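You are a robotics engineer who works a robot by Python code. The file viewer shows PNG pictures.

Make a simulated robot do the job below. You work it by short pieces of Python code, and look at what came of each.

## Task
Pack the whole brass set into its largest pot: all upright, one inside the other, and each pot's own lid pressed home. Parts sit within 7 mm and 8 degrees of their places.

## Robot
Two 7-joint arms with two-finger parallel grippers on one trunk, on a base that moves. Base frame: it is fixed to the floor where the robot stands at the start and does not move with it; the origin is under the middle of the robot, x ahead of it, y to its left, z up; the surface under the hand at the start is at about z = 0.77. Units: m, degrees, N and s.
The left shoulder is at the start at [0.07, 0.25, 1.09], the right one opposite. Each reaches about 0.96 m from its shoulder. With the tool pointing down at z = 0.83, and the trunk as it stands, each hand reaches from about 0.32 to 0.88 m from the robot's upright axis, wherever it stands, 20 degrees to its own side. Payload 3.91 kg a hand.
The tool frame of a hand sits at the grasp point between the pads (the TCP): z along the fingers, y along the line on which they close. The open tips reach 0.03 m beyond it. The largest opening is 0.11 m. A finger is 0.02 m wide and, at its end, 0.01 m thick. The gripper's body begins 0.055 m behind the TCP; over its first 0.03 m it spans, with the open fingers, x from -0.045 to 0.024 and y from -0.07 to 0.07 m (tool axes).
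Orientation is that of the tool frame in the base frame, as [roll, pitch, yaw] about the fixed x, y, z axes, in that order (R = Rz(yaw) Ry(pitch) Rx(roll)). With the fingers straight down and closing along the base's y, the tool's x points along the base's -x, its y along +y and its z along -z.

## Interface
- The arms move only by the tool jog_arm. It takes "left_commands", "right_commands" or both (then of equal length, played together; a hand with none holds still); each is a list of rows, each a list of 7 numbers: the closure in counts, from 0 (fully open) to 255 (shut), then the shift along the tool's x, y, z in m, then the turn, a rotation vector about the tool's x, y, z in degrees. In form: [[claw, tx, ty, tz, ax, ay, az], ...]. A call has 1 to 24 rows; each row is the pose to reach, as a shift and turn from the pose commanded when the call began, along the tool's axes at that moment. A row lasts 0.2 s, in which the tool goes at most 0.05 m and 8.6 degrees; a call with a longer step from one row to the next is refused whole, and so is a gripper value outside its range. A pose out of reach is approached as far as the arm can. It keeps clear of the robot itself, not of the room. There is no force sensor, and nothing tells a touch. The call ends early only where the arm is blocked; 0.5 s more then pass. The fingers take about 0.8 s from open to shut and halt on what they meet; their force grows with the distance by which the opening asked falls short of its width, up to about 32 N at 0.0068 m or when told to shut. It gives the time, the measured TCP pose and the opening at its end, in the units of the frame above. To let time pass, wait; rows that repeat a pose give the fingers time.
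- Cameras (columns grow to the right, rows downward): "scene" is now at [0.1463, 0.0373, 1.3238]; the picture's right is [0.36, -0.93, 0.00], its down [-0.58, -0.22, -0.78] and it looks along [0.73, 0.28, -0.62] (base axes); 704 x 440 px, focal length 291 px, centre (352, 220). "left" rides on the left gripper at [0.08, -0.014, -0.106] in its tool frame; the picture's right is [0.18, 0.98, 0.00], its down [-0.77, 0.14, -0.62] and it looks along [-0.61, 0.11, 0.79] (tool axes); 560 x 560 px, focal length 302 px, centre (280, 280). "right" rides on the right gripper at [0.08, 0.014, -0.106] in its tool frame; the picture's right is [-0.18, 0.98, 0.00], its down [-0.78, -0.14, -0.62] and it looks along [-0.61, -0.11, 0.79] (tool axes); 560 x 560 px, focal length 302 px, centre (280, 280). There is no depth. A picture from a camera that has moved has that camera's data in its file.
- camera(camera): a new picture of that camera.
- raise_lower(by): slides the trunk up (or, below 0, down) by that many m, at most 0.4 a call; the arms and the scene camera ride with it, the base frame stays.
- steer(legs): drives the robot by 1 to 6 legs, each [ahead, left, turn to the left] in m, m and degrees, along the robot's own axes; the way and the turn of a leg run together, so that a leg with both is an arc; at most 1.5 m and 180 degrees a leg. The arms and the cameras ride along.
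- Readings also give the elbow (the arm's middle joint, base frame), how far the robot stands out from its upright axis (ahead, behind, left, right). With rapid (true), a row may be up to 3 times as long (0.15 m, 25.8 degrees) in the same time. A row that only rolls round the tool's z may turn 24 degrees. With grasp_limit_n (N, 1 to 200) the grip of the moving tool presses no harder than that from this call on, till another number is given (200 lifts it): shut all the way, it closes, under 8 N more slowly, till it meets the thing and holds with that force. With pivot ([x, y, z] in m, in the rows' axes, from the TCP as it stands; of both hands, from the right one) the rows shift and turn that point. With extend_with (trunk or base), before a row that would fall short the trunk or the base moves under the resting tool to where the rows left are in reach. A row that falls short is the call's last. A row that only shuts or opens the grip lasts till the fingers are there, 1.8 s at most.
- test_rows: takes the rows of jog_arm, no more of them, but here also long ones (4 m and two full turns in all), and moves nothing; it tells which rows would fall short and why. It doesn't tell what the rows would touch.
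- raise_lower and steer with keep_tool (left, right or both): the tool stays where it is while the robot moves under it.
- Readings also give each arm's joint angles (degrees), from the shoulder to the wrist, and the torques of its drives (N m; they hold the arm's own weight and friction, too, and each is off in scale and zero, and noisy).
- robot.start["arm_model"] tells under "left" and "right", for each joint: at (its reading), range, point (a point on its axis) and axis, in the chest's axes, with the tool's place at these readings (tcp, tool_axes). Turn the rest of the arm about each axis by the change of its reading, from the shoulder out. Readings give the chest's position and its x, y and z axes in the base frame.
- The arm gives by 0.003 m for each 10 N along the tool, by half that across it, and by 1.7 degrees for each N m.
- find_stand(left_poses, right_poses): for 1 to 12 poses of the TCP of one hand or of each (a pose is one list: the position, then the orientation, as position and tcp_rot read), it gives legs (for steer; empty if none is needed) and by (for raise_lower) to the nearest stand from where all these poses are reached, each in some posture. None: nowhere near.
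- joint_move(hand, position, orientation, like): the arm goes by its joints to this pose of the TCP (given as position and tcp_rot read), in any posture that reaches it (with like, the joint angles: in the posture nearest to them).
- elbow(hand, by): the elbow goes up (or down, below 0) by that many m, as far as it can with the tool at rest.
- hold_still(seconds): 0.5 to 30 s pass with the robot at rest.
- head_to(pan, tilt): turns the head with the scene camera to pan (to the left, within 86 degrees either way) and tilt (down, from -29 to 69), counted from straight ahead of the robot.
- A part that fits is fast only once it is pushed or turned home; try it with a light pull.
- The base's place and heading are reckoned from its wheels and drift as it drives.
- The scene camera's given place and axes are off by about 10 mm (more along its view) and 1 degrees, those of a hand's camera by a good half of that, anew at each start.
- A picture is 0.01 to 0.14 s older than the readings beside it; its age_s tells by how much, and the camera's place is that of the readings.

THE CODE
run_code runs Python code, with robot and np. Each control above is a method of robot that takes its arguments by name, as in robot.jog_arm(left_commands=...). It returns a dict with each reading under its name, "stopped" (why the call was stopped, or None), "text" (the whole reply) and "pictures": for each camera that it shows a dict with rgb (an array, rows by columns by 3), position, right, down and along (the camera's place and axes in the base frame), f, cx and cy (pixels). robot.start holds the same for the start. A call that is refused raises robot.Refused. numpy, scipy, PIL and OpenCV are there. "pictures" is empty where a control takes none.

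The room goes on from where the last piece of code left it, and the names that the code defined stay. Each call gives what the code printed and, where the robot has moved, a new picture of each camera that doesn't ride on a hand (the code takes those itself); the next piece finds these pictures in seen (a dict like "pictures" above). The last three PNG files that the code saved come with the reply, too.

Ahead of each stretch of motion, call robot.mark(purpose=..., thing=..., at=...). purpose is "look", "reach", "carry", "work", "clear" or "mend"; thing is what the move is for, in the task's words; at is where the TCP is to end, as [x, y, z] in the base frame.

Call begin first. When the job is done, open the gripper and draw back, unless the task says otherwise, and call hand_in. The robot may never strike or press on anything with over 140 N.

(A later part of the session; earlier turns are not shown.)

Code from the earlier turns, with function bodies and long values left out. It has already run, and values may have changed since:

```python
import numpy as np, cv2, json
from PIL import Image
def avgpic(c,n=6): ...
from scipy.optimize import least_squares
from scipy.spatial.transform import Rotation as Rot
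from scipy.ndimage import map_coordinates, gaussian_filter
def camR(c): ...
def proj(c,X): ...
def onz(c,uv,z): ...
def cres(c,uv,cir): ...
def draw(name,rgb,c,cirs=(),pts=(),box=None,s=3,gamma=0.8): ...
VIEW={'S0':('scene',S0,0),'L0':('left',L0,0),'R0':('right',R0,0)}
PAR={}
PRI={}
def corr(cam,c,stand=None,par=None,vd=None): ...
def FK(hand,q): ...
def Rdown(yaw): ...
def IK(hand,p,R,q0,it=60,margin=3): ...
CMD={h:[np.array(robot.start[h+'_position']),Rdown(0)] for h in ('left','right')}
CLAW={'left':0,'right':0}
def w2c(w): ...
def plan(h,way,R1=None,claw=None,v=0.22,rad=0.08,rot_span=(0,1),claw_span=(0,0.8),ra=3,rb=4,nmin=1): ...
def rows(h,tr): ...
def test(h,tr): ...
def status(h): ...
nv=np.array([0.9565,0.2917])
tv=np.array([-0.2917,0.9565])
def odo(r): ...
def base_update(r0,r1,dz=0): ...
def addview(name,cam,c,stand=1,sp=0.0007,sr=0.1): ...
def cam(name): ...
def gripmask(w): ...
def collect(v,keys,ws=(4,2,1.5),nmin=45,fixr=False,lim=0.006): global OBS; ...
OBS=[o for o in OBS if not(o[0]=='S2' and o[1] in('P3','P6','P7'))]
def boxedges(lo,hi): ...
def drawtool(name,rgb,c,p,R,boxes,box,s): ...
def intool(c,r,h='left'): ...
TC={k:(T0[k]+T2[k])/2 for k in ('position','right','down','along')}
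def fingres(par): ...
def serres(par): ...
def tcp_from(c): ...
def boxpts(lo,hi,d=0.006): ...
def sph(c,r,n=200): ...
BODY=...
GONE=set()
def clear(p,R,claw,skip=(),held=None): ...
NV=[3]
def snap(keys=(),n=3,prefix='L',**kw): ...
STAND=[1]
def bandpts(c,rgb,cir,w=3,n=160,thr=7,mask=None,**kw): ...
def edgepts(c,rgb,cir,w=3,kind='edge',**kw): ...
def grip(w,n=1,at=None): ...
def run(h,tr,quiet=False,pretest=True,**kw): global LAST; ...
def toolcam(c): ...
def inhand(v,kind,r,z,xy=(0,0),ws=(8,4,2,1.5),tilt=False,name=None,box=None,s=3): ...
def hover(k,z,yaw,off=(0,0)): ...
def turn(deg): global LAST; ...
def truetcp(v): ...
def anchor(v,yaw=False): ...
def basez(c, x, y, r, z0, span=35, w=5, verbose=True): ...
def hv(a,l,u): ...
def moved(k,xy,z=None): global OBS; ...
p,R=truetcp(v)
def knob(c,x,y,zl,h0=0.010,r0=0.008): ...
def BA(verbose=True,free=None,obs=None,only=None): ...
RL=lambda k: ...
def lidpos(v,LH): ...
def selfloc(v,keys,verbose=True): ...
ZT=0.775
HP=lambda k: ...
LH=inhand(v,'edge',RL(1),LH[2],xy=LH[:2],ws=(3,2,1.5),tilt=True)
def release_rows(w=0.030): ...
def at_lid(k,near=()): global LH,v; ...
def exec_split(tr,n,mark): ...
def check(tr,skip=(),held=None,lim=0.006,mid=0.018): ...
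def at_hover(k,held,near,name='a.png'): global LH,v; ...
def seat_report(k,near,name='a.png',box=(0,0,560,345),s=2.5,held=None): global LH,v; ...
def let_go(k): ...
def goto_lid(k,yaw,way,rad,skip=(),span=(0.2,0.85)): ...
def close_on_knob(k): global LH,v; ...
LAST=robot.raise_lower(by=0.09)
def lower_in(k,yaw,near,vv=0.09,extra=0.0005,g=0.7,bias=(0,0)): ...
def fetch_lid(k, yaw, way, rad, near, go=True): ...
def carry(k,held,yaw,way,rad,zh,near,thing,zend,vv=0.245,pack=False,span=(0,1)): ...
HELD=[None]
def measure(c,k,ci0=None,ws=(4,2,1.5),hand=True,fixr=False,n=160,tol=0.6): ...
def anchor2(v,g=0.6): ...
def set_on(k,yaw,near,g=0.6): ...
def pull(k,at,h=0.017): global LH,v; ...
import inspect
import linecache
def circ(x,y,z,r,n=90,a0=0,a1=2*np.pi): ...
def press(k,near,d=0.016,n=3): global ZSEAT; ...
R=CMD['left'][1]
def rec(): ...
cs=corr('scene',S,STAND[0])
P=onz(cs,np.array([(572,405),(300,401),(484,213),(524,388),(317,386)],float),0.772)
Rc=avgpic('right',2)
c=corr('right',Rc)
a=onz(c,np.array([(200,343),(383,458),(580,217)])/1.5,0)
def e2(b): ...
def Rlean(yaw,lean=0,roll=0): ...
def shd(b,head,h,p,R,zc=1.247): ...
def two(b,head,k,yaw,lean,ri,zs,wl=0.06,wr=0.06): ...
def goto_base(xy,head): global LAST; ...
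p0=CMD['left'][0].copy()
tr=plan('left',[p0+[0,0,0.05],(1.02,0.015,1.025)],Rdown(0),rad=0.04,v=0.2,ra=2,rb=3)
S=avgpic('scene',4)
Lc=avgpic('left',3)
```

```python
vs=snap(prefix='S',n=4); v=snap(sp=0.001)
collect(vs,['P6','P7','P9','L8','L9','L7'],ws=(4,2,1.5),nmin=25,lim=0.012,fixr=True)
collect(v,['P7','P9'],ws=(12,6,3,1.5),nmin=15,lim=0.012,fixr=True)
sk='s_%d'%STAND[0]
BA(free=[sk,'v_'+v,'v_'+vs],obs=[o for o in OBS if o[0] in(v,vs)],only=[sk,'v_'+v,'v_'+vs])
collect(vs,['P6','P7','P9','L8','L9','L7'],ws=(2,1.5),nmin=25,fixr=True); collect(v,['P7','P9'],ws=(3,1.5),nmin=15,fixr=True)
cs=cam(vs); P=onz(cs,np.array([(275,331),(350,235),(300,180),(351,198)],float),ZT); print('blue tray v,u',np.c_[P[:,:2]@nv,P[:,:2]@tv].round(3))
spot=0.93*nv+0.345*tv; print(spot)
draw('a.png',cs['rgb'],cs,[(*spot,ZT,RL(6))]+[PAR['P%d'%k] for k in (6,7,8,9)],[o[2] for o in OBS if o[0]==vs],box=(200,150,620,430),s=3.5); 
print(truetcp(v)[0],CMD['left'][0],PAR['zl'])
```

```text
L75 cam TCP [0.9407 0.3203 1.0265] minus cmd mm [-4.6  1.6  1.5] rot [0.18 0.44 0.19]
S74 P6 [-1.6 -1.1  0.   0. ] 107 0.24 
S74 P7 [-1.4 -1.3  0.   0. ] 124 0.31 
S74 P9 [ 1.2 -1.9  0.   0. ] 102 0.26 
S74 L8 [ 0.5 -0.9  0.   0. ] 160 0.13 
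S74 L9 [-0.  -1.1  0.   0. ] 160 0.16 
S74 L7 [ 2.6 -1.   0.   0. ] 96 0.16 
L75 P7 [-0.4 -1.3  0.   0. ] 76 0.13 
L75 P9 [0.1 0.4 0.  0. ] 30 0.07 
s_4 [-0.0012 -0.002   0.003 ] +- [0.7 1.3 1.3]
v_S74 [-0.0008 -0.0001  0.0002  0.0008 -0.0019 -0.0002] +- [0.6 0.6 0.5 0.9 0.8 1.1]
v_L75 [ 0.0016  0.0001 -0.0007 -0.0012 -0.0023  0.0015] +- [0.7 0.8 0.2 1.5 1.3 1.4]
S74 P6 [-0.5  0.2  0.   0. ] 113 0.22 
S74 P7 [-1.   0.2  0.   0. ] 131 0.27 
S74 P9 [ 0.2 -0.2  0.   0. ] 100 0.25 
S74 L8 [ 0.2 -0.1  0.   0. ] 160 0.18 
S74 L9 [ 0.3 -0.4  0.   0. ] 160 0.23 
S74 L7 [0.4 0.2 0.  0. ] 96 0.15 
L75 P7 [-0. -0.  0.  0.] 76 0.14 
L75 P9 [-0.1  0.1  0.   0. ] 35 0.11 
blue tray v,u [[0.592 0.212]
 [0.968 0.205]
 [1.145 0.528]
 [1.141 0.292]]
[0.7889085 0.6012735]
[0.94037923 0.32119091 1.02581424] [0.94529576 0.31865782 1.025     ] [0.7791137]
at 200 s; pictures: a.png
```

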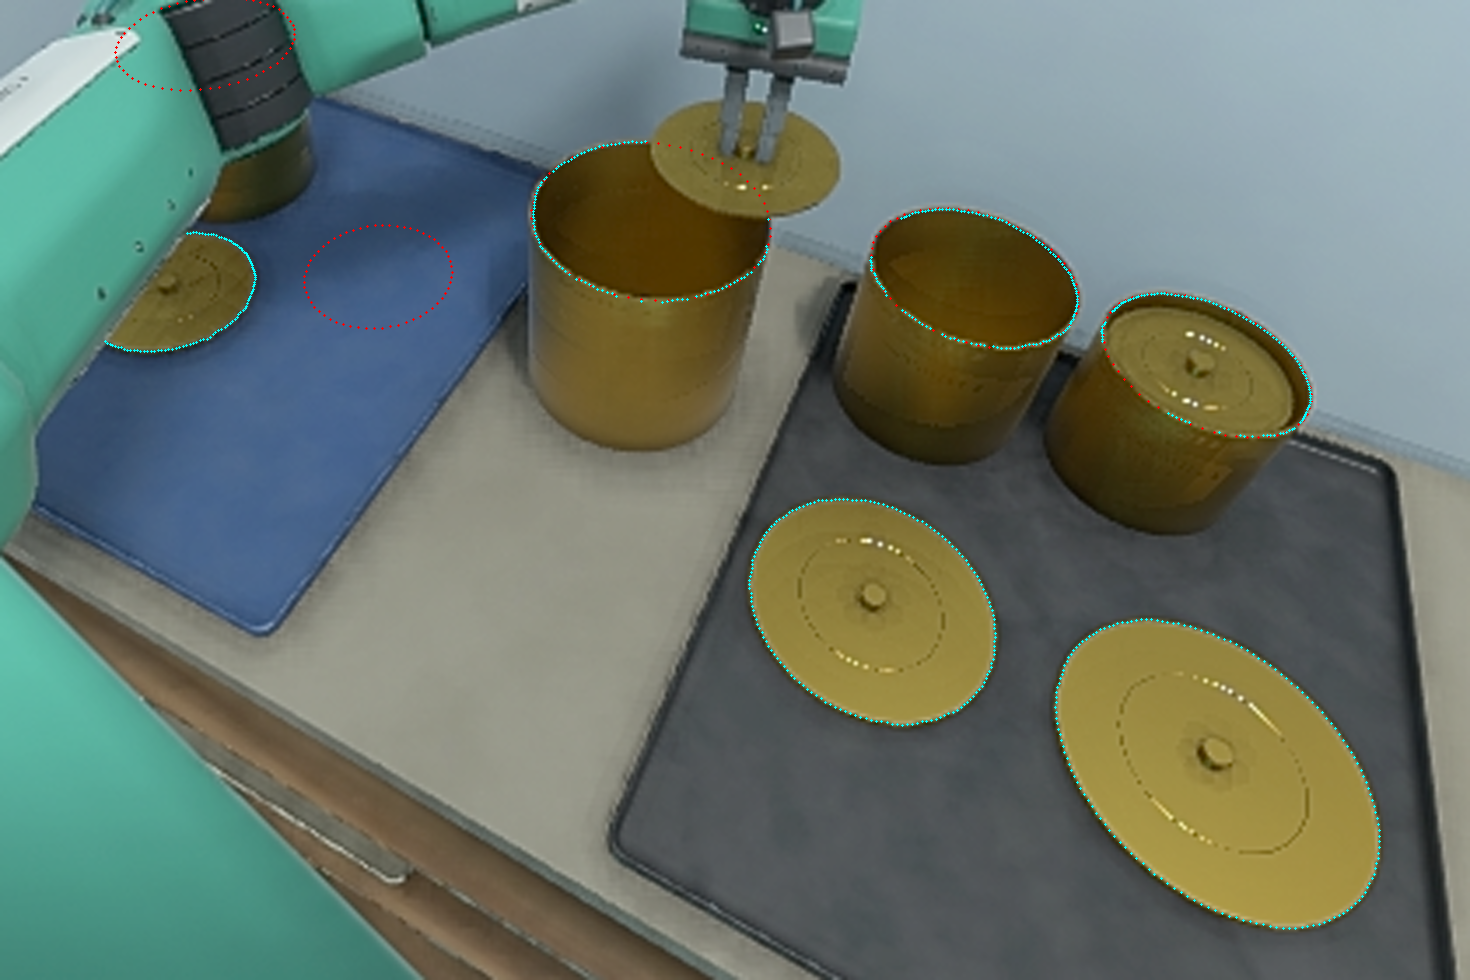

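```python
anchor2(v,0.7)
tgt=np.r_[spot,PAR['zl'][0]-LH[2]-0.0012]
tr=plan('left',[np.r_[spot,1.02],tgt],Rdown(50),rad=0.11,v=0.24,rb=5,ra=3,rot_span=(0,0.8))
check(tr,held=(RL(6),0.007)); test('left',tr)
run('left',tr)
v=snap(sp=0.001); selfloc(v,['L7','P8','P9']); LH=inhand(v,'edge',RL(6),LH[2],xy=LH[:2],ws=(3,2,1.5),tilt=True,name='a.png',s=2.5)
print('lid top',lidpos(v,LH))
```

```text
anchor shift mm [-4.9  2.5  0.8] rot [0.11 0.3  0.45]
least clearance (0.0353, 'held', 'P9') at row 6 of 14 ; in transit (0.0353, 'held', 'P9')
14 rows: every row is in reach
left t 202.8 pos [0.7897 0.6015 0.8113] err mm [0.8 0.2 1.3] rot err [-0.01  0.14 -0.3 ] w 0.0162 stopped None
   q [50.5, 59.5, -65.1, 65.4, 76.6, -73.1, 46.5] tau [18.09, 12.1, 7.72, 2.41, 0.15, 0.0, 0.0] elbow [0.4383, 0.5622, 1.1162] chest z 1.248
L76 cam TCP [0.7913 0.6021 0.8094] minus cmd mm [ 2.4  0.8 -0.7] rot [-0.01  0.44 -0.43]
L76 L7 [ 1.1 -2.4  0.  -0.6] 41 0.12 
in hand (ahead, left, up) mm [ -0.6  -0.  -32.1] n 150 rms 0.17 | with tilt: [ -0.7   0.1 -32.2] tilt deg [-0.2 -0.3] +- [0.1 0.1] rms 0.11
lid top [0.78743963 0.60293088 0.77821724]
at 203 s; pictures: scene, a.png
```

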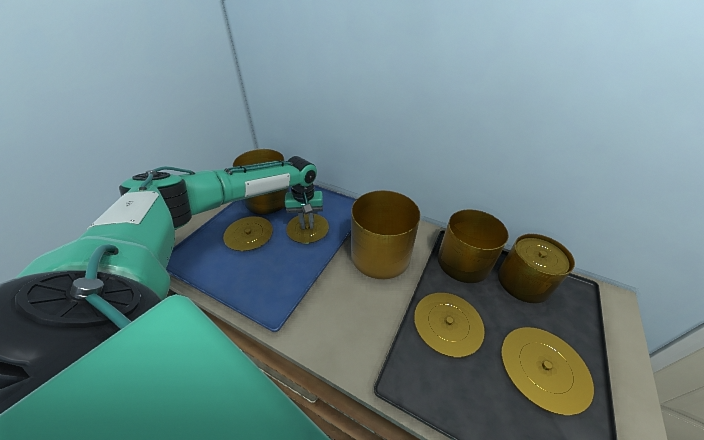

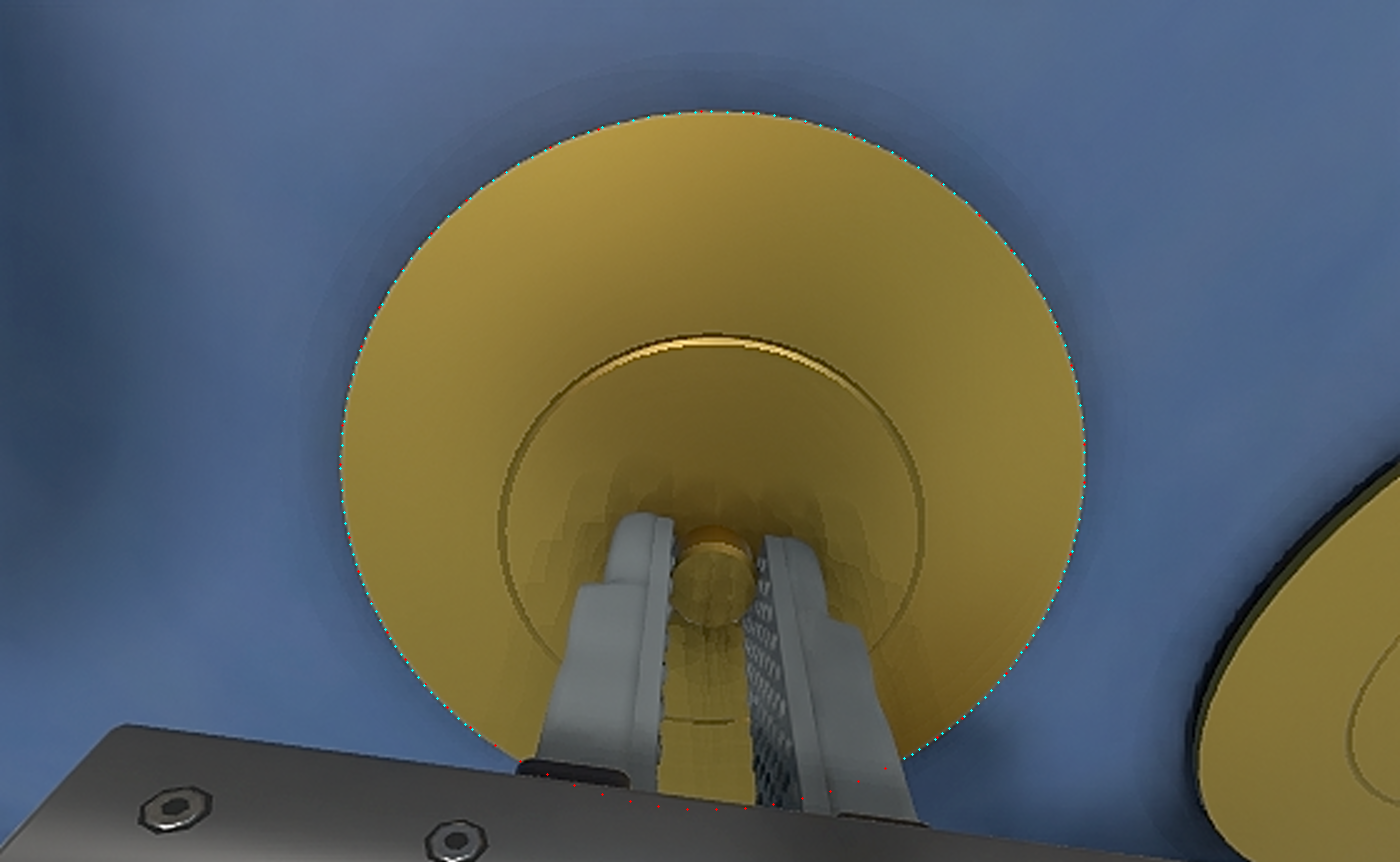

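```python
lp=lidpos(v,LH); OBS=[o for o in OBS if o[1]!='L6']; PAR['L6']=lp[:2].copy(); PRI['L6']=(lp[:2].copy(),np.array([.003,.003]))
anchor2(v,0.7); p0=CMD['left'][0].copy(); HELD[0]=None
beta=190; tgt=np.r_[PAR['P8'][:2]+PAR['P8'][3]*e2(beta),PAR['P8'][2]+0.006]
c0=CLAW['left']; CLAW['left']=w2c(0.03)
tr=plan('left',[p0+[-0.01,0,0.05],np.r_[0.72,0.70,1.0],tgt+[0,0,0.07],tgt],Rdown(beta-90),claw=w2c(0.034),rad=[0.05,0.1,0.04],v=0.24,rb=5,rot_span=(0.1,0.8))
check(tr); test('left',tr); CLAW['left']=c0
robot.mark(purpose="clear",thing="lid 6",at=[float(x) for x in p0])
run('left',release_rows(),quiet=True)
robot.mark(purpose="reach",thing="pot 8",at=[float(x) for x in tgt])
run('left',tr)
v=snap(sp=0.001); collect(v,['P8','L7','L6'],ws=(10,5,2,1.5),nmin=15,lim=0.01,fixr=True); BA(free=['v_'+v],obs=[o for o in OBS if o[0]==v],verbose=False)
c=cam(v); draw('a.png',c['rgb'],c,[PAR['P8']],[o[2] for o in OBS if o[0]==v],box=(0,0,560,345),s=2.5,gamma=0.65)
p,R=truetcp(v); print('pot centre in hand (ahead,left,up) mm',np.round(np.diag([-1,1,-1.])@R.T@(PAR['P8'][:3]-p)*1000,1))
```

```text
anchor shift mm [-0.9  2.1  0.3] rot [ 0.02  0.45 -0.27]
least clearance (-0.024, 'finger', 'P8') at row 13 of 13 ; in transit (0.0184, 'finger', 'P8')
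Traceback (most recent call last):
  File "code109", line 6, in <module>
    check(tr); test('left',tr); CLAW['left']=c0
    ~~~~~^^^^
  File "code59", line 8, in check
    if cs[i][0]<lim or (fast and min(fast)[0]<mid): raise RuntimeError('too close; nothing moved')
                                                    ^^^^^^^^^^^^^^^^^^^^^^^^^^^^^^^^^^^^^^^^^^^^^^
RuntimeError: too close; nothing moved
at 203 s; pictures: none, as the robot has not moved
```

```python
CLAW['left']=c0
FLOOR={'P6':0.0120}   # depth of what lies inside, under the rim
def handpts(h,p,R,claw):
    w=0.11*(1-claw/255); parts={k:X*([1,1,1] if h=='left' else [1,-1,1]) for k,X in BODY.items()}
    f=np.r_[boxpts((-.01,w/2,0.003),(.01,w/2+.01,.03)),boxpts((-.01,w/2,-.055),(.01,w/2+.016,0.003)),boxpts((-.024,w/2,-.065),(.024,w/2+.018,-.048))]; parts['finger']=np.r_[f,f*[1,-1,1]]
    return {k:p+X@R.T for k,X in parts.items()}
def potdist(X,k):
    x,y,z,r=PAR[k]; d=np.hypot(X[:,0]-x,X[:,1]-y); a=np.abs(d-r)-0.0013; b=X[:,2]-z
    D=np.where((a>0)&(b>0),np.hypot(a,b),np.maximum(a,b))
    if k in FLOOR: D=np.where(d<r,np.minimum(D,b+FLOOR[k]-0.011*(d<0.012)),D)
    return D.min()
def clear2(h,p,R,claw,skip=(),held=None):
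    parts=handpts(h,p,R,claw)
    if held is not None: parts['held']=p+held@R.T
    best=(9,'','')
    for n,X in parts.items():
        ds={'wall':1.18-(X[:,:2]@nv).max(),'leftwall':0.76-(X[:,:2]@tv).max()}
        for k in ('P6','P7','P8','P9'):
            if k in GONE or k in skip: continue
            ds[k]=potdist(X,k)
        k=min(ds,key=ds.get)
        if ds[k]<best[0]: best=(round(float(ds[k]),4),n,k)
    return best
def check2(h,tr,skip=(),held=None,lim=0.006,mid=0.016):
    seq=[(CLAW[h],*CMD[h])]+list(tr); cs=[]; sp=[]
    for (c0,p0,R0),(c1,p1,R1) in zip(seq,seq[1:]):
        for t in (0.5,1): cs.append(clear2(h,p0+(p1-p0)*t,R1,c1,skip,held)); sp.append(np.linalg.norm((p1-p0)[:2]))
    i=int(np.argmin([c[0] for c in cs])); fast=[c for c,s_ in zip(cs,sp) if s_>0.015]
    print(h,'least clearance',cs[i],'at row',i//2+1,'of',len(tr),'; in transit',min(fast) if fast else None)
    if cs[i][0]<lim or (fast and min(fast)[0]<mid): raise RuntimeError('too close; nothing moved')
def reach(h,tr):
    tt=[tr[int(round(i))] for i in np.linspace(0,len(tr)-1,min(24,len(tr)))]
    t=robot.test_rows(**{h+'_commands':rows(h,tt)})['text']; print(h,len(tr),'rows:',t)
    if 'every row is in reach' not in t: raise RuntimeError('not in reach; nothing moved')
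c0=CLAW['left']; CLAW['left']=w2c(0.03)
try:
    tr=plan('left',[p0+[-0.01,0,0.05],np.r_[0.72,0.70,1.01],tgt+[0,0,0.075],tgt],Rdown(beta-90),claw=w2c(0.034),rad=[0.05,0.1,0.04],v=0.24,rb=5,rot_span=(0.1,0.8))
    check2('left',tr); reach('left',tr)
finally: CLAW['left']=c0
robot.mark(purpose="clear",thing="lid 6",at=[float(x) for x in p0])
run('left',release_rows(),quiet=True)
robot.mark(purpose="reach",thing="pot 8",at=[float(x) for x in tgt])
run('left',tr)
v=snap(sp=0.001); collect(v,['P8','L7','L6'],ws=(10,5,2,1.5),nmin=15,lim=0.01,fixr=True); BA(free=['v_'+v],obs=[o for o in OBS if o[0]==v],verbose=False)
c=cam(v); draw('a.png',c['rgb'],c,[PAR['P8']],[o[2] for o in OBS if o[0]==v],box=(0,0,560,345),s=2.5,gamma=0.65)
p,R=truetcp(v); print('pot centre in hand (ahead,left,up) mm',np.round(np.diag([-1,1,-1.])@R.T@(PAR['P8'][:3]-p)*1000,1))
```

```text
left least clearance (0.015, 'finger', 'P8') at row 11 of 13 ; in transit (0.0247, 'finger', 'P8')
left 13 rows: every row is in reach
left t 206.9 pos [0.7007 0.8136 0.9419] err mm [ 2.2 -2.2  0.5] rot err [0.14 0.33 0.1 ] w 0.0335 stopped None
   q [59.2, 68.1, -57.7, 43.2, 79.8, -84.4, 65.7] tau [16.1, 13.08, 6.43, 2.23, 0.08, -0.04, 0.04] elbow [0.4099, 0.5881, 1.1719] chest z 1.2504
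L77 cam TCP [0.7013 0.8124 0.9427] minus cmd mm [ 2.8 -3.4  1.3] rot [0.04 0.5  0.02]
L77 P8 [-1.5 -1.8  0.   0. ] 34 0.14 
L77 L7 [-1.9 -1.5  0.   0. ] 93 0.23 
pot centre in hand (ahead,left,up) mm [  1.2 -83.3  -6.2]
at 207 s; pictures: scene, a.png
```

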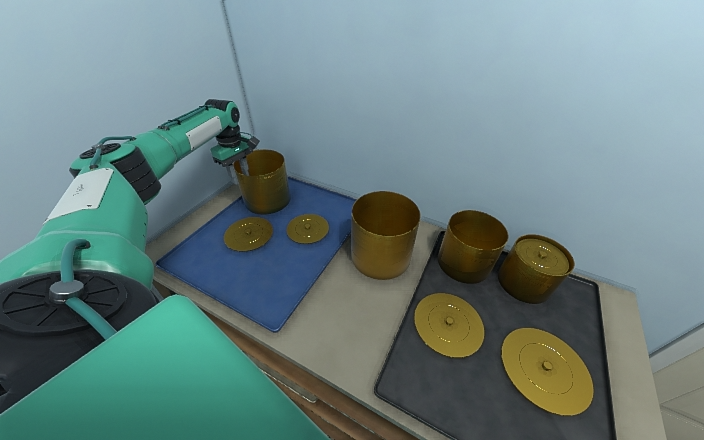

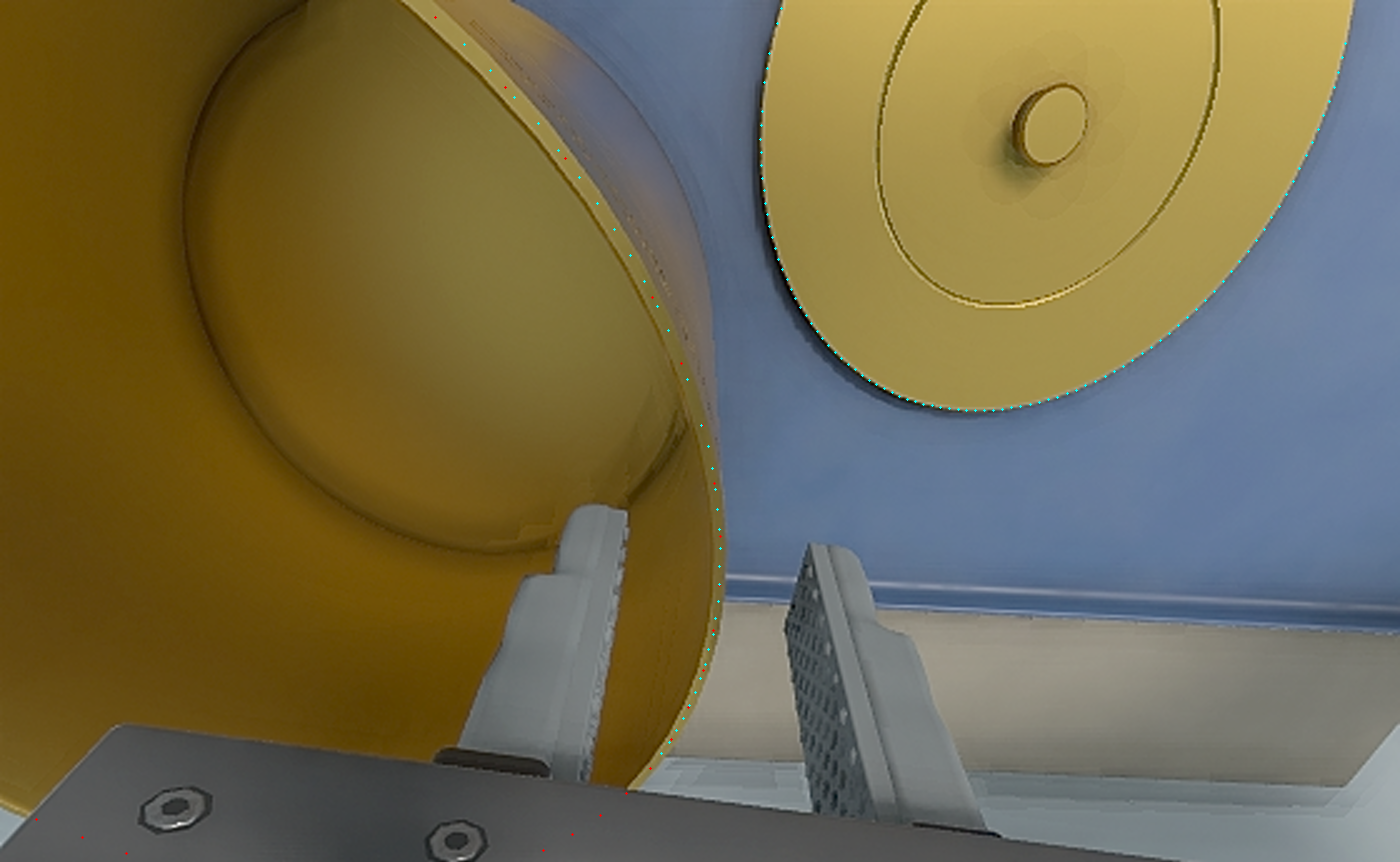

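```python
def inpot(c,ps):
    Q=Rot.from_rotvec([ps[3],ps[4],0]).as_matrix().T; o=dict(c); o['position']=Q@(c['position']-ps[:3])
    for k in ('right','down','along'): o[k]=Q@c[k]
    return o
def occluded(c,X,r,inner):
    # for points X (pot frame, rim at z=0): seen through the mouth (inner) or from outside
    C=c['position']; t=(0-C[2])/(X[:,2]-C[2]); M=C+(X-C)*t[:,None]; d=np.hypot(M[:,0],M[:,1])
    if inner: return d>r-0.005
    return ((C[:2]-X[:,:2])*X[:,:2]).sum(1)/np.hypot(X[:,0],X[:,1])<0.002
def linepts(c,cir,w,kind,r_rim,n=140,mask=None,thr=4):
    X=circ(*cir,n); ok=~occluded(c,X,r_rim,kind=='dark')&(((X-c['position'])@camR(c))[:,2]>0.01)
    p=proj(c,X); po=proj(c,circ(cir[0],cir[1],cir[2],cir[3]+0.002,n)); t=np.roll(p,-1,0)-np.roll(p,1,0); nr=np.c_[t[:,1],-t[:,0]]; nr/=np.linalg.norm(nr,axis=1)[:,None]; nr*=np.sign(((po-p)*nr).sum(1))[:,None]
    I=gaussian_filter(c['rgb'].astype(np.float32),(0.6,0.6,0)); H,W=I.shape[:2]; s=np.arange(-w,w+.01,0.1); out=[]
    for i in np.where(ok)[0]:
        q=p[i]+np.array([-w-3,0,w+3])[:,None]*nr[i]
        if q.min()<1 or q[:,0].max()>W-2 or q[:,1].max()>H-2: continue
        if mask is not None and mask[q[:,1].round().astype(int),q[:,0].round().astype(int)].any(): continue
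        def at(off):
            q=p[i]+(s+off)[:,None]*nr[i]; return np.stack([map_coordinates(I[...,k],[q[:,1],q[:,0]],order=3,prefilter=False) for k in range(3)],1)
        if kind=='dark':
            m=at(0); g=np.minimum(at(-2.5)[:,0],at(2.5)[:,0])-m[:,0]; g=g*((at(2.5)[:,0]-at(2.5)[:,2]>10)&(at(-2.5)[:,0]-at(-2.5)[:,2]>10))
        else: g=np.linalg.norm(at(0.8)-at(-0.8),axis=1)/2
        k=np.argmax(g)
        if g[k]>thr and 0<k<len(g)-1: out.append(p[i]+s[k]*nr[i])
    return np.array(out).reshape(-1,2)
def handmask(h,w):
    t=corr(h,TCS[h]); m=np.zeros((560,560),np.uint8)
    g=gripmask(0); m|=(g if h=='left' else g[:,::-1]).astype(np.uint8)
    for sg in (1,-1):
        for lo,hi in (((-.011,w/2-.001,0.003),(.011,w/2+.0115,.031)),((-.012,w/2-.001,-.055),(.012,w/2+.017,0.005))):
            X=np.array([(a,sg*b,c_) for a in (lo[0],hi[0]) for b in (lo[1],hi[1]) for c_ in (lo[2],hi[2])])
            cv2.fillConvexPoly(m,cv2.convexHull(proj(t,X).round().astype(np.int32)),1)
    return m.astype(bool)
Rc=avgpic('right',2); TCS={'left':TC,'right':intool(Rc,LAST,'right')}
print('right cam in tool',TCS['right']['position'].round(4),camR(TCS['right']).round(3)); print('left',TC['position'].round(4),camR(TC).round(3))
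c=cam(v); ps=np.r_[PAR['P8'][:3],0,0]; cp=inpot(c,ps); r8=PAR['P8'][3]; H8=PAR['P8'][2]-ZT; mk=handmask('left',0.034)
pts=[]
for kind,ci in (('dark',[0,0,-H8+0.0025,r8-0.0013]),('edge',[0,0,-H8,r8+0.0013])):
    for w in (8,3):
        uv=linepts(cp,ci,w,kind,r8,mask=mk); so=least_squares(lambda p: cres(cp,uv,(0,0,ci[2],p[0])),[ci[3]],loss='cauchy',f_scale=0.5,x_scale=0.001); ci[3]=so.x[0]
    s2=least_squares(lambda p: cres(cp,uv,(p[0],p[1],ci[2],p[2])),[0,0,ci[3]],loss='cauchy',f_scale=0.5,x_scale=0.001)
    print(kind,len(uv),'r-rim mm',round((ci[3]-r8)*1000,2),'rms',np.sqrt((so.fun**2).mean()).round(2),'free centre',(s2.x-[0,0,r8]).round(4)); pts.append(uv)
draw('a.png',c['rgb'],cp,[],pts,box=(0,0,560,345),s=2.5,gamma=0.65)
```

```text
right cam in tool [ 0.0782  0.015  -0.1059] [[-0.179 -0.775 -0.606]
 [ 0.984 -0.141 -0.111]
 [ 0.001 -0.616  0.788]]
left [ 0.08   -0.0142 -0.106 ] [[ 0.18  -0.774 -0.607]
 [ 0.984  0.143  0.109]
 [ 0.003 -0.617  0.787]]
dark 70 r-rim mm -3.89 rms 0.64 free centre [-0.0005 -0.0003 -0.0036]
edge 22 r-rim mm 0.97 rms 0.26 free centre [-0.002  -0.0028 -0.0024]
at 207 s; pictures: a.png
```

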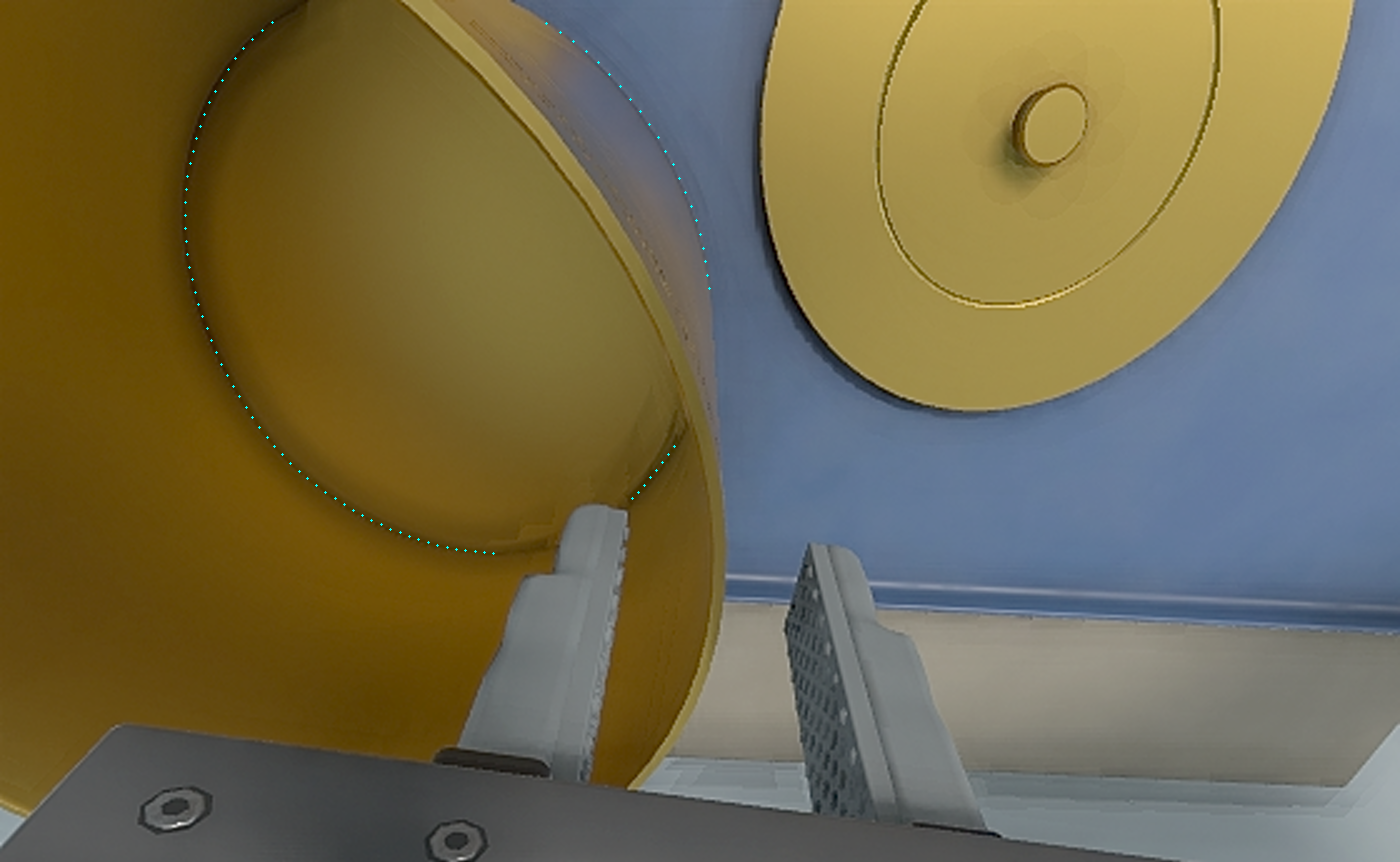

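```python
M_=np.diag([1,-1,1.]); TCS['right']=dict(TC); TCS['right'].update(position=M_@TC['position'],right=-M_@TC['right'],down=M_@TC['down'],along=M_@TC['along'])
print(camR(TCS['right']).round(3))
HPOT={k:PAR['P%d'%k][2]-ZT for k in (6,7,8)}; RP={k:PAR['P%d'%k][3] for k in (6,7,8,9)}
def potfit(c,k,ps,mask,ws=(10,5,2.5,2),kinds=('rim','dark','edge'),name=None,box=(0,0,560,345),s=2.5,tiltsd=None):
    r=RP[k]; H=HPOT[k]; F={'rim':(0,0,0,r),'dark':(0,0,-H+0.0025,r-0.0037),'edge':(0,0,-H,r+0.001)}; ps=np.array(ps,float); p00=ps.copy()
    for w in ws:
        cp=inpot(c,ps); U={}
        for kd in kinds:
            U[kd]=bandpts(cp,c['rgb'],F[kd],w,n=200,thr=5,mask=mask) if kd=='rim' else linepts(cp,F[kd],w,kd,r,mask=mask,thr=3)
        def f(p):
            cp=inpot(c,p); return np.concatenate([cres(cp,U[kd],F[kd])*(1 if kd=='rim' else 0.5) for kd in kinds if len(U[kd])]+[(p[:3]-p00[:3])/0.02,(p[3:]-p00[3:])/np.radians(tiltsd or 20)*0.3])
        so=least_squares(f,ps,loss='cauchy',f_scale=0.4,x_scale=[.001]*3+[.01]*2); ps=so.x
    sd=np.sqrt(np.diag(np.linalg.inv(so.jac.T@so.jac)))*0.3; bot=ps[:3]+Rot.from_rotvec([ps[3],ps[4],0]).apply([0,0,-H])
    print('pot',k,'rim centre mm',np.round(ps[:3]*1000,1),'+-',np.round(sd[:3]*1000,1),'tilt',np.round(np.degrees(ps[3:]),2),'+-',np.round(np.degrees(sd[3:]),2),'bottom',np.round(bot*1000,1),{kd:len(U[kd]) for kd in U},'med res',np.median(np.abs(so.fun)).round(2))
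    if name: draw(name,c['rgb'],inpot(c,ps),[F['rim']],[U[kd] for kd in U if len(U[kd])],box=box,s=s,gamma=0.65)
    return ps
PH_=potfit(toolcam(VIEW[v][1]),8,[0.0012,-0.0833,-0.0062,0,0],handmask('left',0.034))
tau0=np.array(LAST['left_joint torques']); anchor2(v,0.7); p0=CMD['left'][0].copy(); R=CMD['left'][1]
run('left',[(255,p0,R)])
robot.mark(purpose="carry",thing="pot 8",at=[float(x) for x in np.r_[PAR['P9'][:2]+0.083*e2(75),0.985]])
run('left',[(255,p0+[0,0,z],R) for z in (0.005,0.017,0.03)])
v=snap(sp=0.001); PH_=potfit(toolcam(VIEW[v][1]),8,PH_,handmask('left',0.003),ws=(14,8,4,2.5,2),name='a.png')
print('dtau',np.array(LAST['left_joint torques'])-tau0)
```

```text
[[-0.18  -0.774 -0.607]
 [ 0.984 -0.143 -0.109]
 [-0.003 -0.617  0.787]]
pot 8 rim centre mm [  1.2 -83.3  -6.4] +- [0.1 0.  0.2] tilt [-0.4   0.07] +- [0.04 0.03] bottom [   1.1  -84.4 -166.8] {'rim': 46, 'dark': 67, 'edge': 22} med res 0.1
anchor shift mm [ 0.5 -1.5  0.8] rot [0.01 0.45 0.23]
left t 207.7 pos [0.7008 0.814  0.9418] err mm [ 1.9 -0.8 -0.3] rot err [ 0.   -0.   -0.23] w 0.0034 stopped None
   q [59.1, 68.1, -57.6, 43.1, 79.9, -84.1, 65.5] tau [16.06, 13.09, 6.36, 1.74, 0.01, 0.11, -0.03] elbow [0.4064, 0.5894, 1.1773] chest z 1.2504
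left t 208.9 pos [0.7022 0.8141 0.972 ] err mm [ 3.3 -0.7 -0.1] rot err [ 0.09  0.63 -0.23] w 0.0034 stopped None
   q [61.5, 69.3, -57.0, 45.2, 78.4, -87.7, 66.4] tau [18.62, 12.98, 8.33, 2.71, 0.26, 0.33, -0.03] elbow [0.4033, 0.5897, 1.1861] chest z 1.2502
L78 cam TCP [0.7014 0.8134 0.971 ] minus cmd mm [ 2.5 -1.3 -1.1] rot [-0.02  0.7  -0.35]
pot 8 rim centre mm [  1.3 -82.8  -7.7] +- [0.1 0.1 0.2] tilt [0.21 0.06] +- [0.03 0.03] bottom [   1.1  -82.2 -168. ] {'rim': 24, 'dark': 82, 'edge': 23} med res 0.1
dtau [ 2.52 -0.1   1.9   0.48  0.18  0.37 -0.07]
at 209 s; pictures: scene, a.png
```

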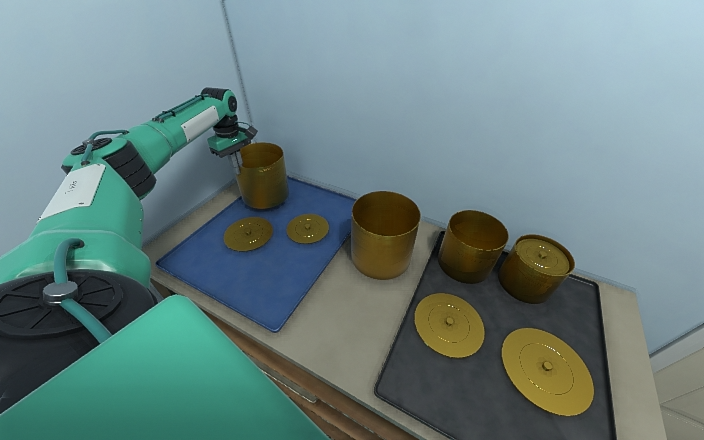

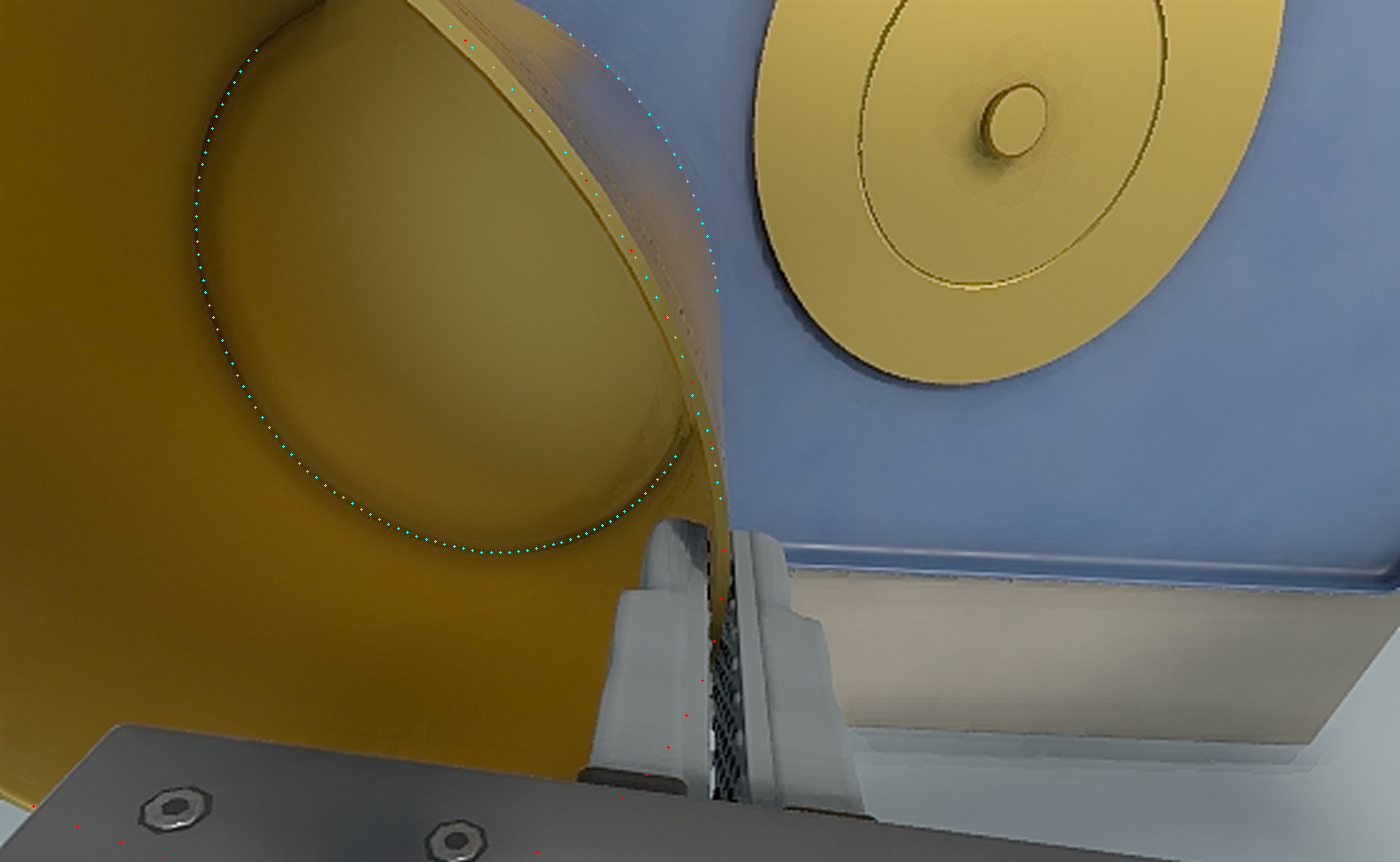

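```python
FL=np.diag([-1,1,-1.])
def plan3(p0,R0,way,R1=None,**kw):
    CMD['_']=[np.array(p0,float),R0]; CLAW['_']=0
    try: return plan('_',way,R1,**kw)
    finally: CMD.pop('_'); CLAW.pop('_')
def potcloud(k,ps): # pot's outside in the tool frame, from its pose in the hand frame
    X=np.concatenate([circ(0,0,-z,RP[k]+0.0013,48) for z in np.linspace(0,HPOT[k],7)])
    return (Rot.from_rotvec([ps[3],ps[4],0]).apply(X)+ps[:3])@FL
from scipy.spatial import cKDTree
def both(tl,tr_):
    n=max(len(tl),len(tr_)); pad=lambda h,t: list(t)+[t[-1] if t else (CLAW[h],*CMD[h])]*(n-len(t))
    return pad('left',tl),pad('right',tr_)
def handgap(tl,tr_,held=None):
    g=[]
    for (cl,pl,Rl),(cr,pr,Rr) in zip(tl,tr_):
        A=np.concatenate(list(handpts('left',pl,Rl,cl).values())+([pl+held@Rl.T] if held is not None else [])); B=np.concatenate(list(handpts('right',pr,Rr,cr).values()))
        g.append(cKDTree(A).query(B)[0].min())
    print('least gap between the hands',round(min(g),3),'at row',int(np.argmin(g))+1); return min(g)
def run2(tl,tr_,quiet=False,go=True,**kw):
    global LAST
    tl,tr_=both(tl,tr_); idx=[int(round(i)) for i in np.linspace(0,len(tl)-1,min(24,len(tl)))]
    t=robot.test_rows(left_commands=rows('left',[tl[i] for i in idx]),right_commands=rows('right',[tr_[i] for i in idx]))['text']
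    if 'every row is in reach' not in t or 'short' in t or not go: print(len(tl),'rows:',t)
    if 'every row is in reach' not in t or 'short' in t: raise RuntimeError('not in reach; nothing moved')
    while tl and go:
        a,tl=tl[:24],tl[24:]; b,tr_=tr_[:24],tr_[24:]
        LAST=robot.jog_arm(left_commands=rows('left',a),right_commands=rows('right',b),**kw)
        for h,part in (('left',a),('right',b)): CLAW[h]=part[-1][0]; CMD[h]=[np.array(part[-1][1]),part[-1][2]]
        if LAST['stopped'] or 'out of reach' in LAST['text']:
            print('STOPPED',LAST['text']); status('left'); status('right'); raise RuntimeError('stopped')
    if go and not quiet: status('left'); status('right')
GONE.add('P8'); anchor2(v,0.7); PSI=-20
off=FL@PH_[:3]; p0,R0=CMD['left']; c0=p0+R0@off; zh=PAR['P9'][2]+HPOT[8]+0.024
t3=plan3(c0,R0,[c0+[0,-0.03,0.07],np.r_[0.83,0.60,zh+0.005],np.r_[PAR['P9'][:2],zh]],Rdown(PSI),rad=[0.06,0.1],v=0.2,rb=5,nmin=21)
tl=[(255,p-R@off,R) for _,p,R in t3]; check2('left',tl,held=potcloud(8,PH_))
W=np.r_[PAR['P9'][:2]+0.22*e2(PSI-90),1.04]
tr_=plan('right',[(0.74,-0.25,1.09),W],Rdown(PSI),rad=0.25,v=0.245,rb=5,nmin=len(tl)); check2('right',tr_)
tl,tr_=both(tl,tr_); handgap(tl,tr_,potcloud(8,PH_)); run2(tl,tr_,go=False)
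def simq(h,tr):
    q=np.array(LAST[h+'_joint angles']); Q=np.array(LAST['chest axes']).T; ch=np.array(LAST['chest position']); out=[]
    for c_,p,R in tr: q,e,pts=IK(h,Q.T@(p-ch),Q.T@R,q); out.append((q,e,ch+Q@pts[3]))
    for i in (len(tr)//3,2*len(tr)//3,len(tr)-1): print(h,np.round(out[i][0]),round(out[i][1],4),np.round(out[i][2],2))
simq('left',tl); simq('right',tr_)
```

```text
anchor shift mm [-1.1 -1.2 -1.1] rot [-0.02  0.7  -0.18]
left least clearance (0.0242, 'held', 'P9') at row 20 of 21 ; in transit (0.0243, 'held', 'P9')
right least clearance (0.0873, 'finger', 'P9') at row 21 of 21 ; in transit (0.1038, 'finger', 'P9')
least gap between the hands 0.062 at row 21
21 rows: every row is in reach
left [  73.   70.  -56.   62.   76. -103.   35.] 0.0 [0.41 0.59 1.22]
left [  79.   57.  -59.   71.   77. -109.    9.] 0.0 [0.49 0.56 1.22]
left [  81.   45.  -61.   72.   76. -109.   -4.] 0.0 [0.56 0.51 1.22]
right [  90.   68.  -86.  132.  -87.   93. -105.] 0.0 [ 0.58 -0.63  1.25]
right [ 89.  22. -89. 104. -91.  91. -76.] 0.0 [ 0.76 -0.37  1.24]
right [ 87.  -1. -90.  79. -92.  90. -74.] 0.0001 [ 0.76 -0.22  1.23]
at 209 s; pictures: scene
```

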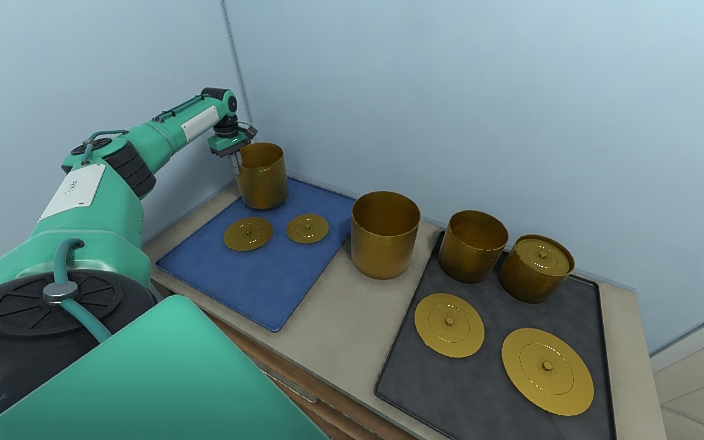

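```python
run2(tl,tr_)
def truetcp2(v):
    h=VIEW[v][0]; c=cam(v); t=corr(h,TCS[h]); R=camR(c)@camR(t).T; return c['position']-R@t['position'],R
def snapR(n=3,**kw):
    c=avgpic('right',n); name='R%d'%NV[0]; NV[0]+=1; addview(name,'right',c,STAND[0],**kw); return name
v=snap(sp=0.001); vr=snapR(sp=0.001); vs=snap(prefix='S',n=4)
PH_=potfit(toolcam(VIEW[v][1]),8,PH_,handmask('left',0.003),ws=(4,2.5,2),kinds=('rim','dark'))
def potworld(v,ph):
    p,R=truetcp2(v); Rw=R@FL@Rot.from_rotvec([ph[3],ph[4],0]).as_matrix(); a=np.cross([0,0,1],Rw[:,2]); return np.r_[p+R@FL@ph[:3],a[:2]]
pw=potworld(v,PH_); print(pw)
def tilted(ps,z,r,n=60): return Rot.from_rotvec([ps[3],ps[4],0]).apply(circ(0,0,z,r,n))+ps[:3]
for nm,vv,bx,sc in (('a.png',v,(0,0,560,345),2.5),('b.png',vr,(0,0,560,345),2.5),('c.png',vs,(300,90,500,300),5)):
    c=cam(vv); X=np.r_[tilted(pw,0,RP[8]),tilted(pw,-HPOT[8],RP[8]+.001)]; X=X[((X-c['position'])@camR(c))[:,2]>0.01]
    draw(nm,c['rgb'],c,[PAR['P9']],[proj(c,X)],box=bx,s=sc,gamma=0.65)
```

```text
left t 214.1 pos [0.9075 0.4345 1.1414] err mm [ 2.5 -0.6  0.3] rot err [-0.09  0.35  0.1 ] w 0.0034 stopped None
   q [82.6, 46.2, -64.3, 73.2, 78.7, -107.8, -2.7] tau [27.89, 1.32, 10.39, 2.57, 0.46, -0.1, -0.03] elbow [0.5546, 0.5203, 1.2269] chest z 1.2532
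right t 214.1 pos [0.8024 0.1494 1.0409] err mm [-0.2 -0.7  0.9] rot err [-0.06  0.13  0.4 ] w 0.1099 stopped None
   q [87.3, 0.3, -89.5, 80.8, -92.9, 90.0, -72.9] tau [27.55, -0.4, 9.2, -0.28, 0.11, -0.17, 0.24] elbow [0.7578, -0.2189, 1.2346] chest z 1.2532
L79 cam TCP [0.9071 0.4343 1.1401] minus cmd mm [ 2.1 -0.8 -1. ] rot [0.16 0.3  0.11]
pot 8 rim centre mm [  0.5 -82.4  -2.9] +- [0.1 0.1 0.4] tilt [0.96 0.23] +- [0.07 0.05] bottom [-1.000e-01 -7.970e+01 -1.632e+02] {'rim': 23, 'dark': 83} med res 0.16
[0.87725174 0.35726281 1.13719251 0.01996198 0.00335663]
at 214 s; pictures: scene, a.png, b.png, c.png
```

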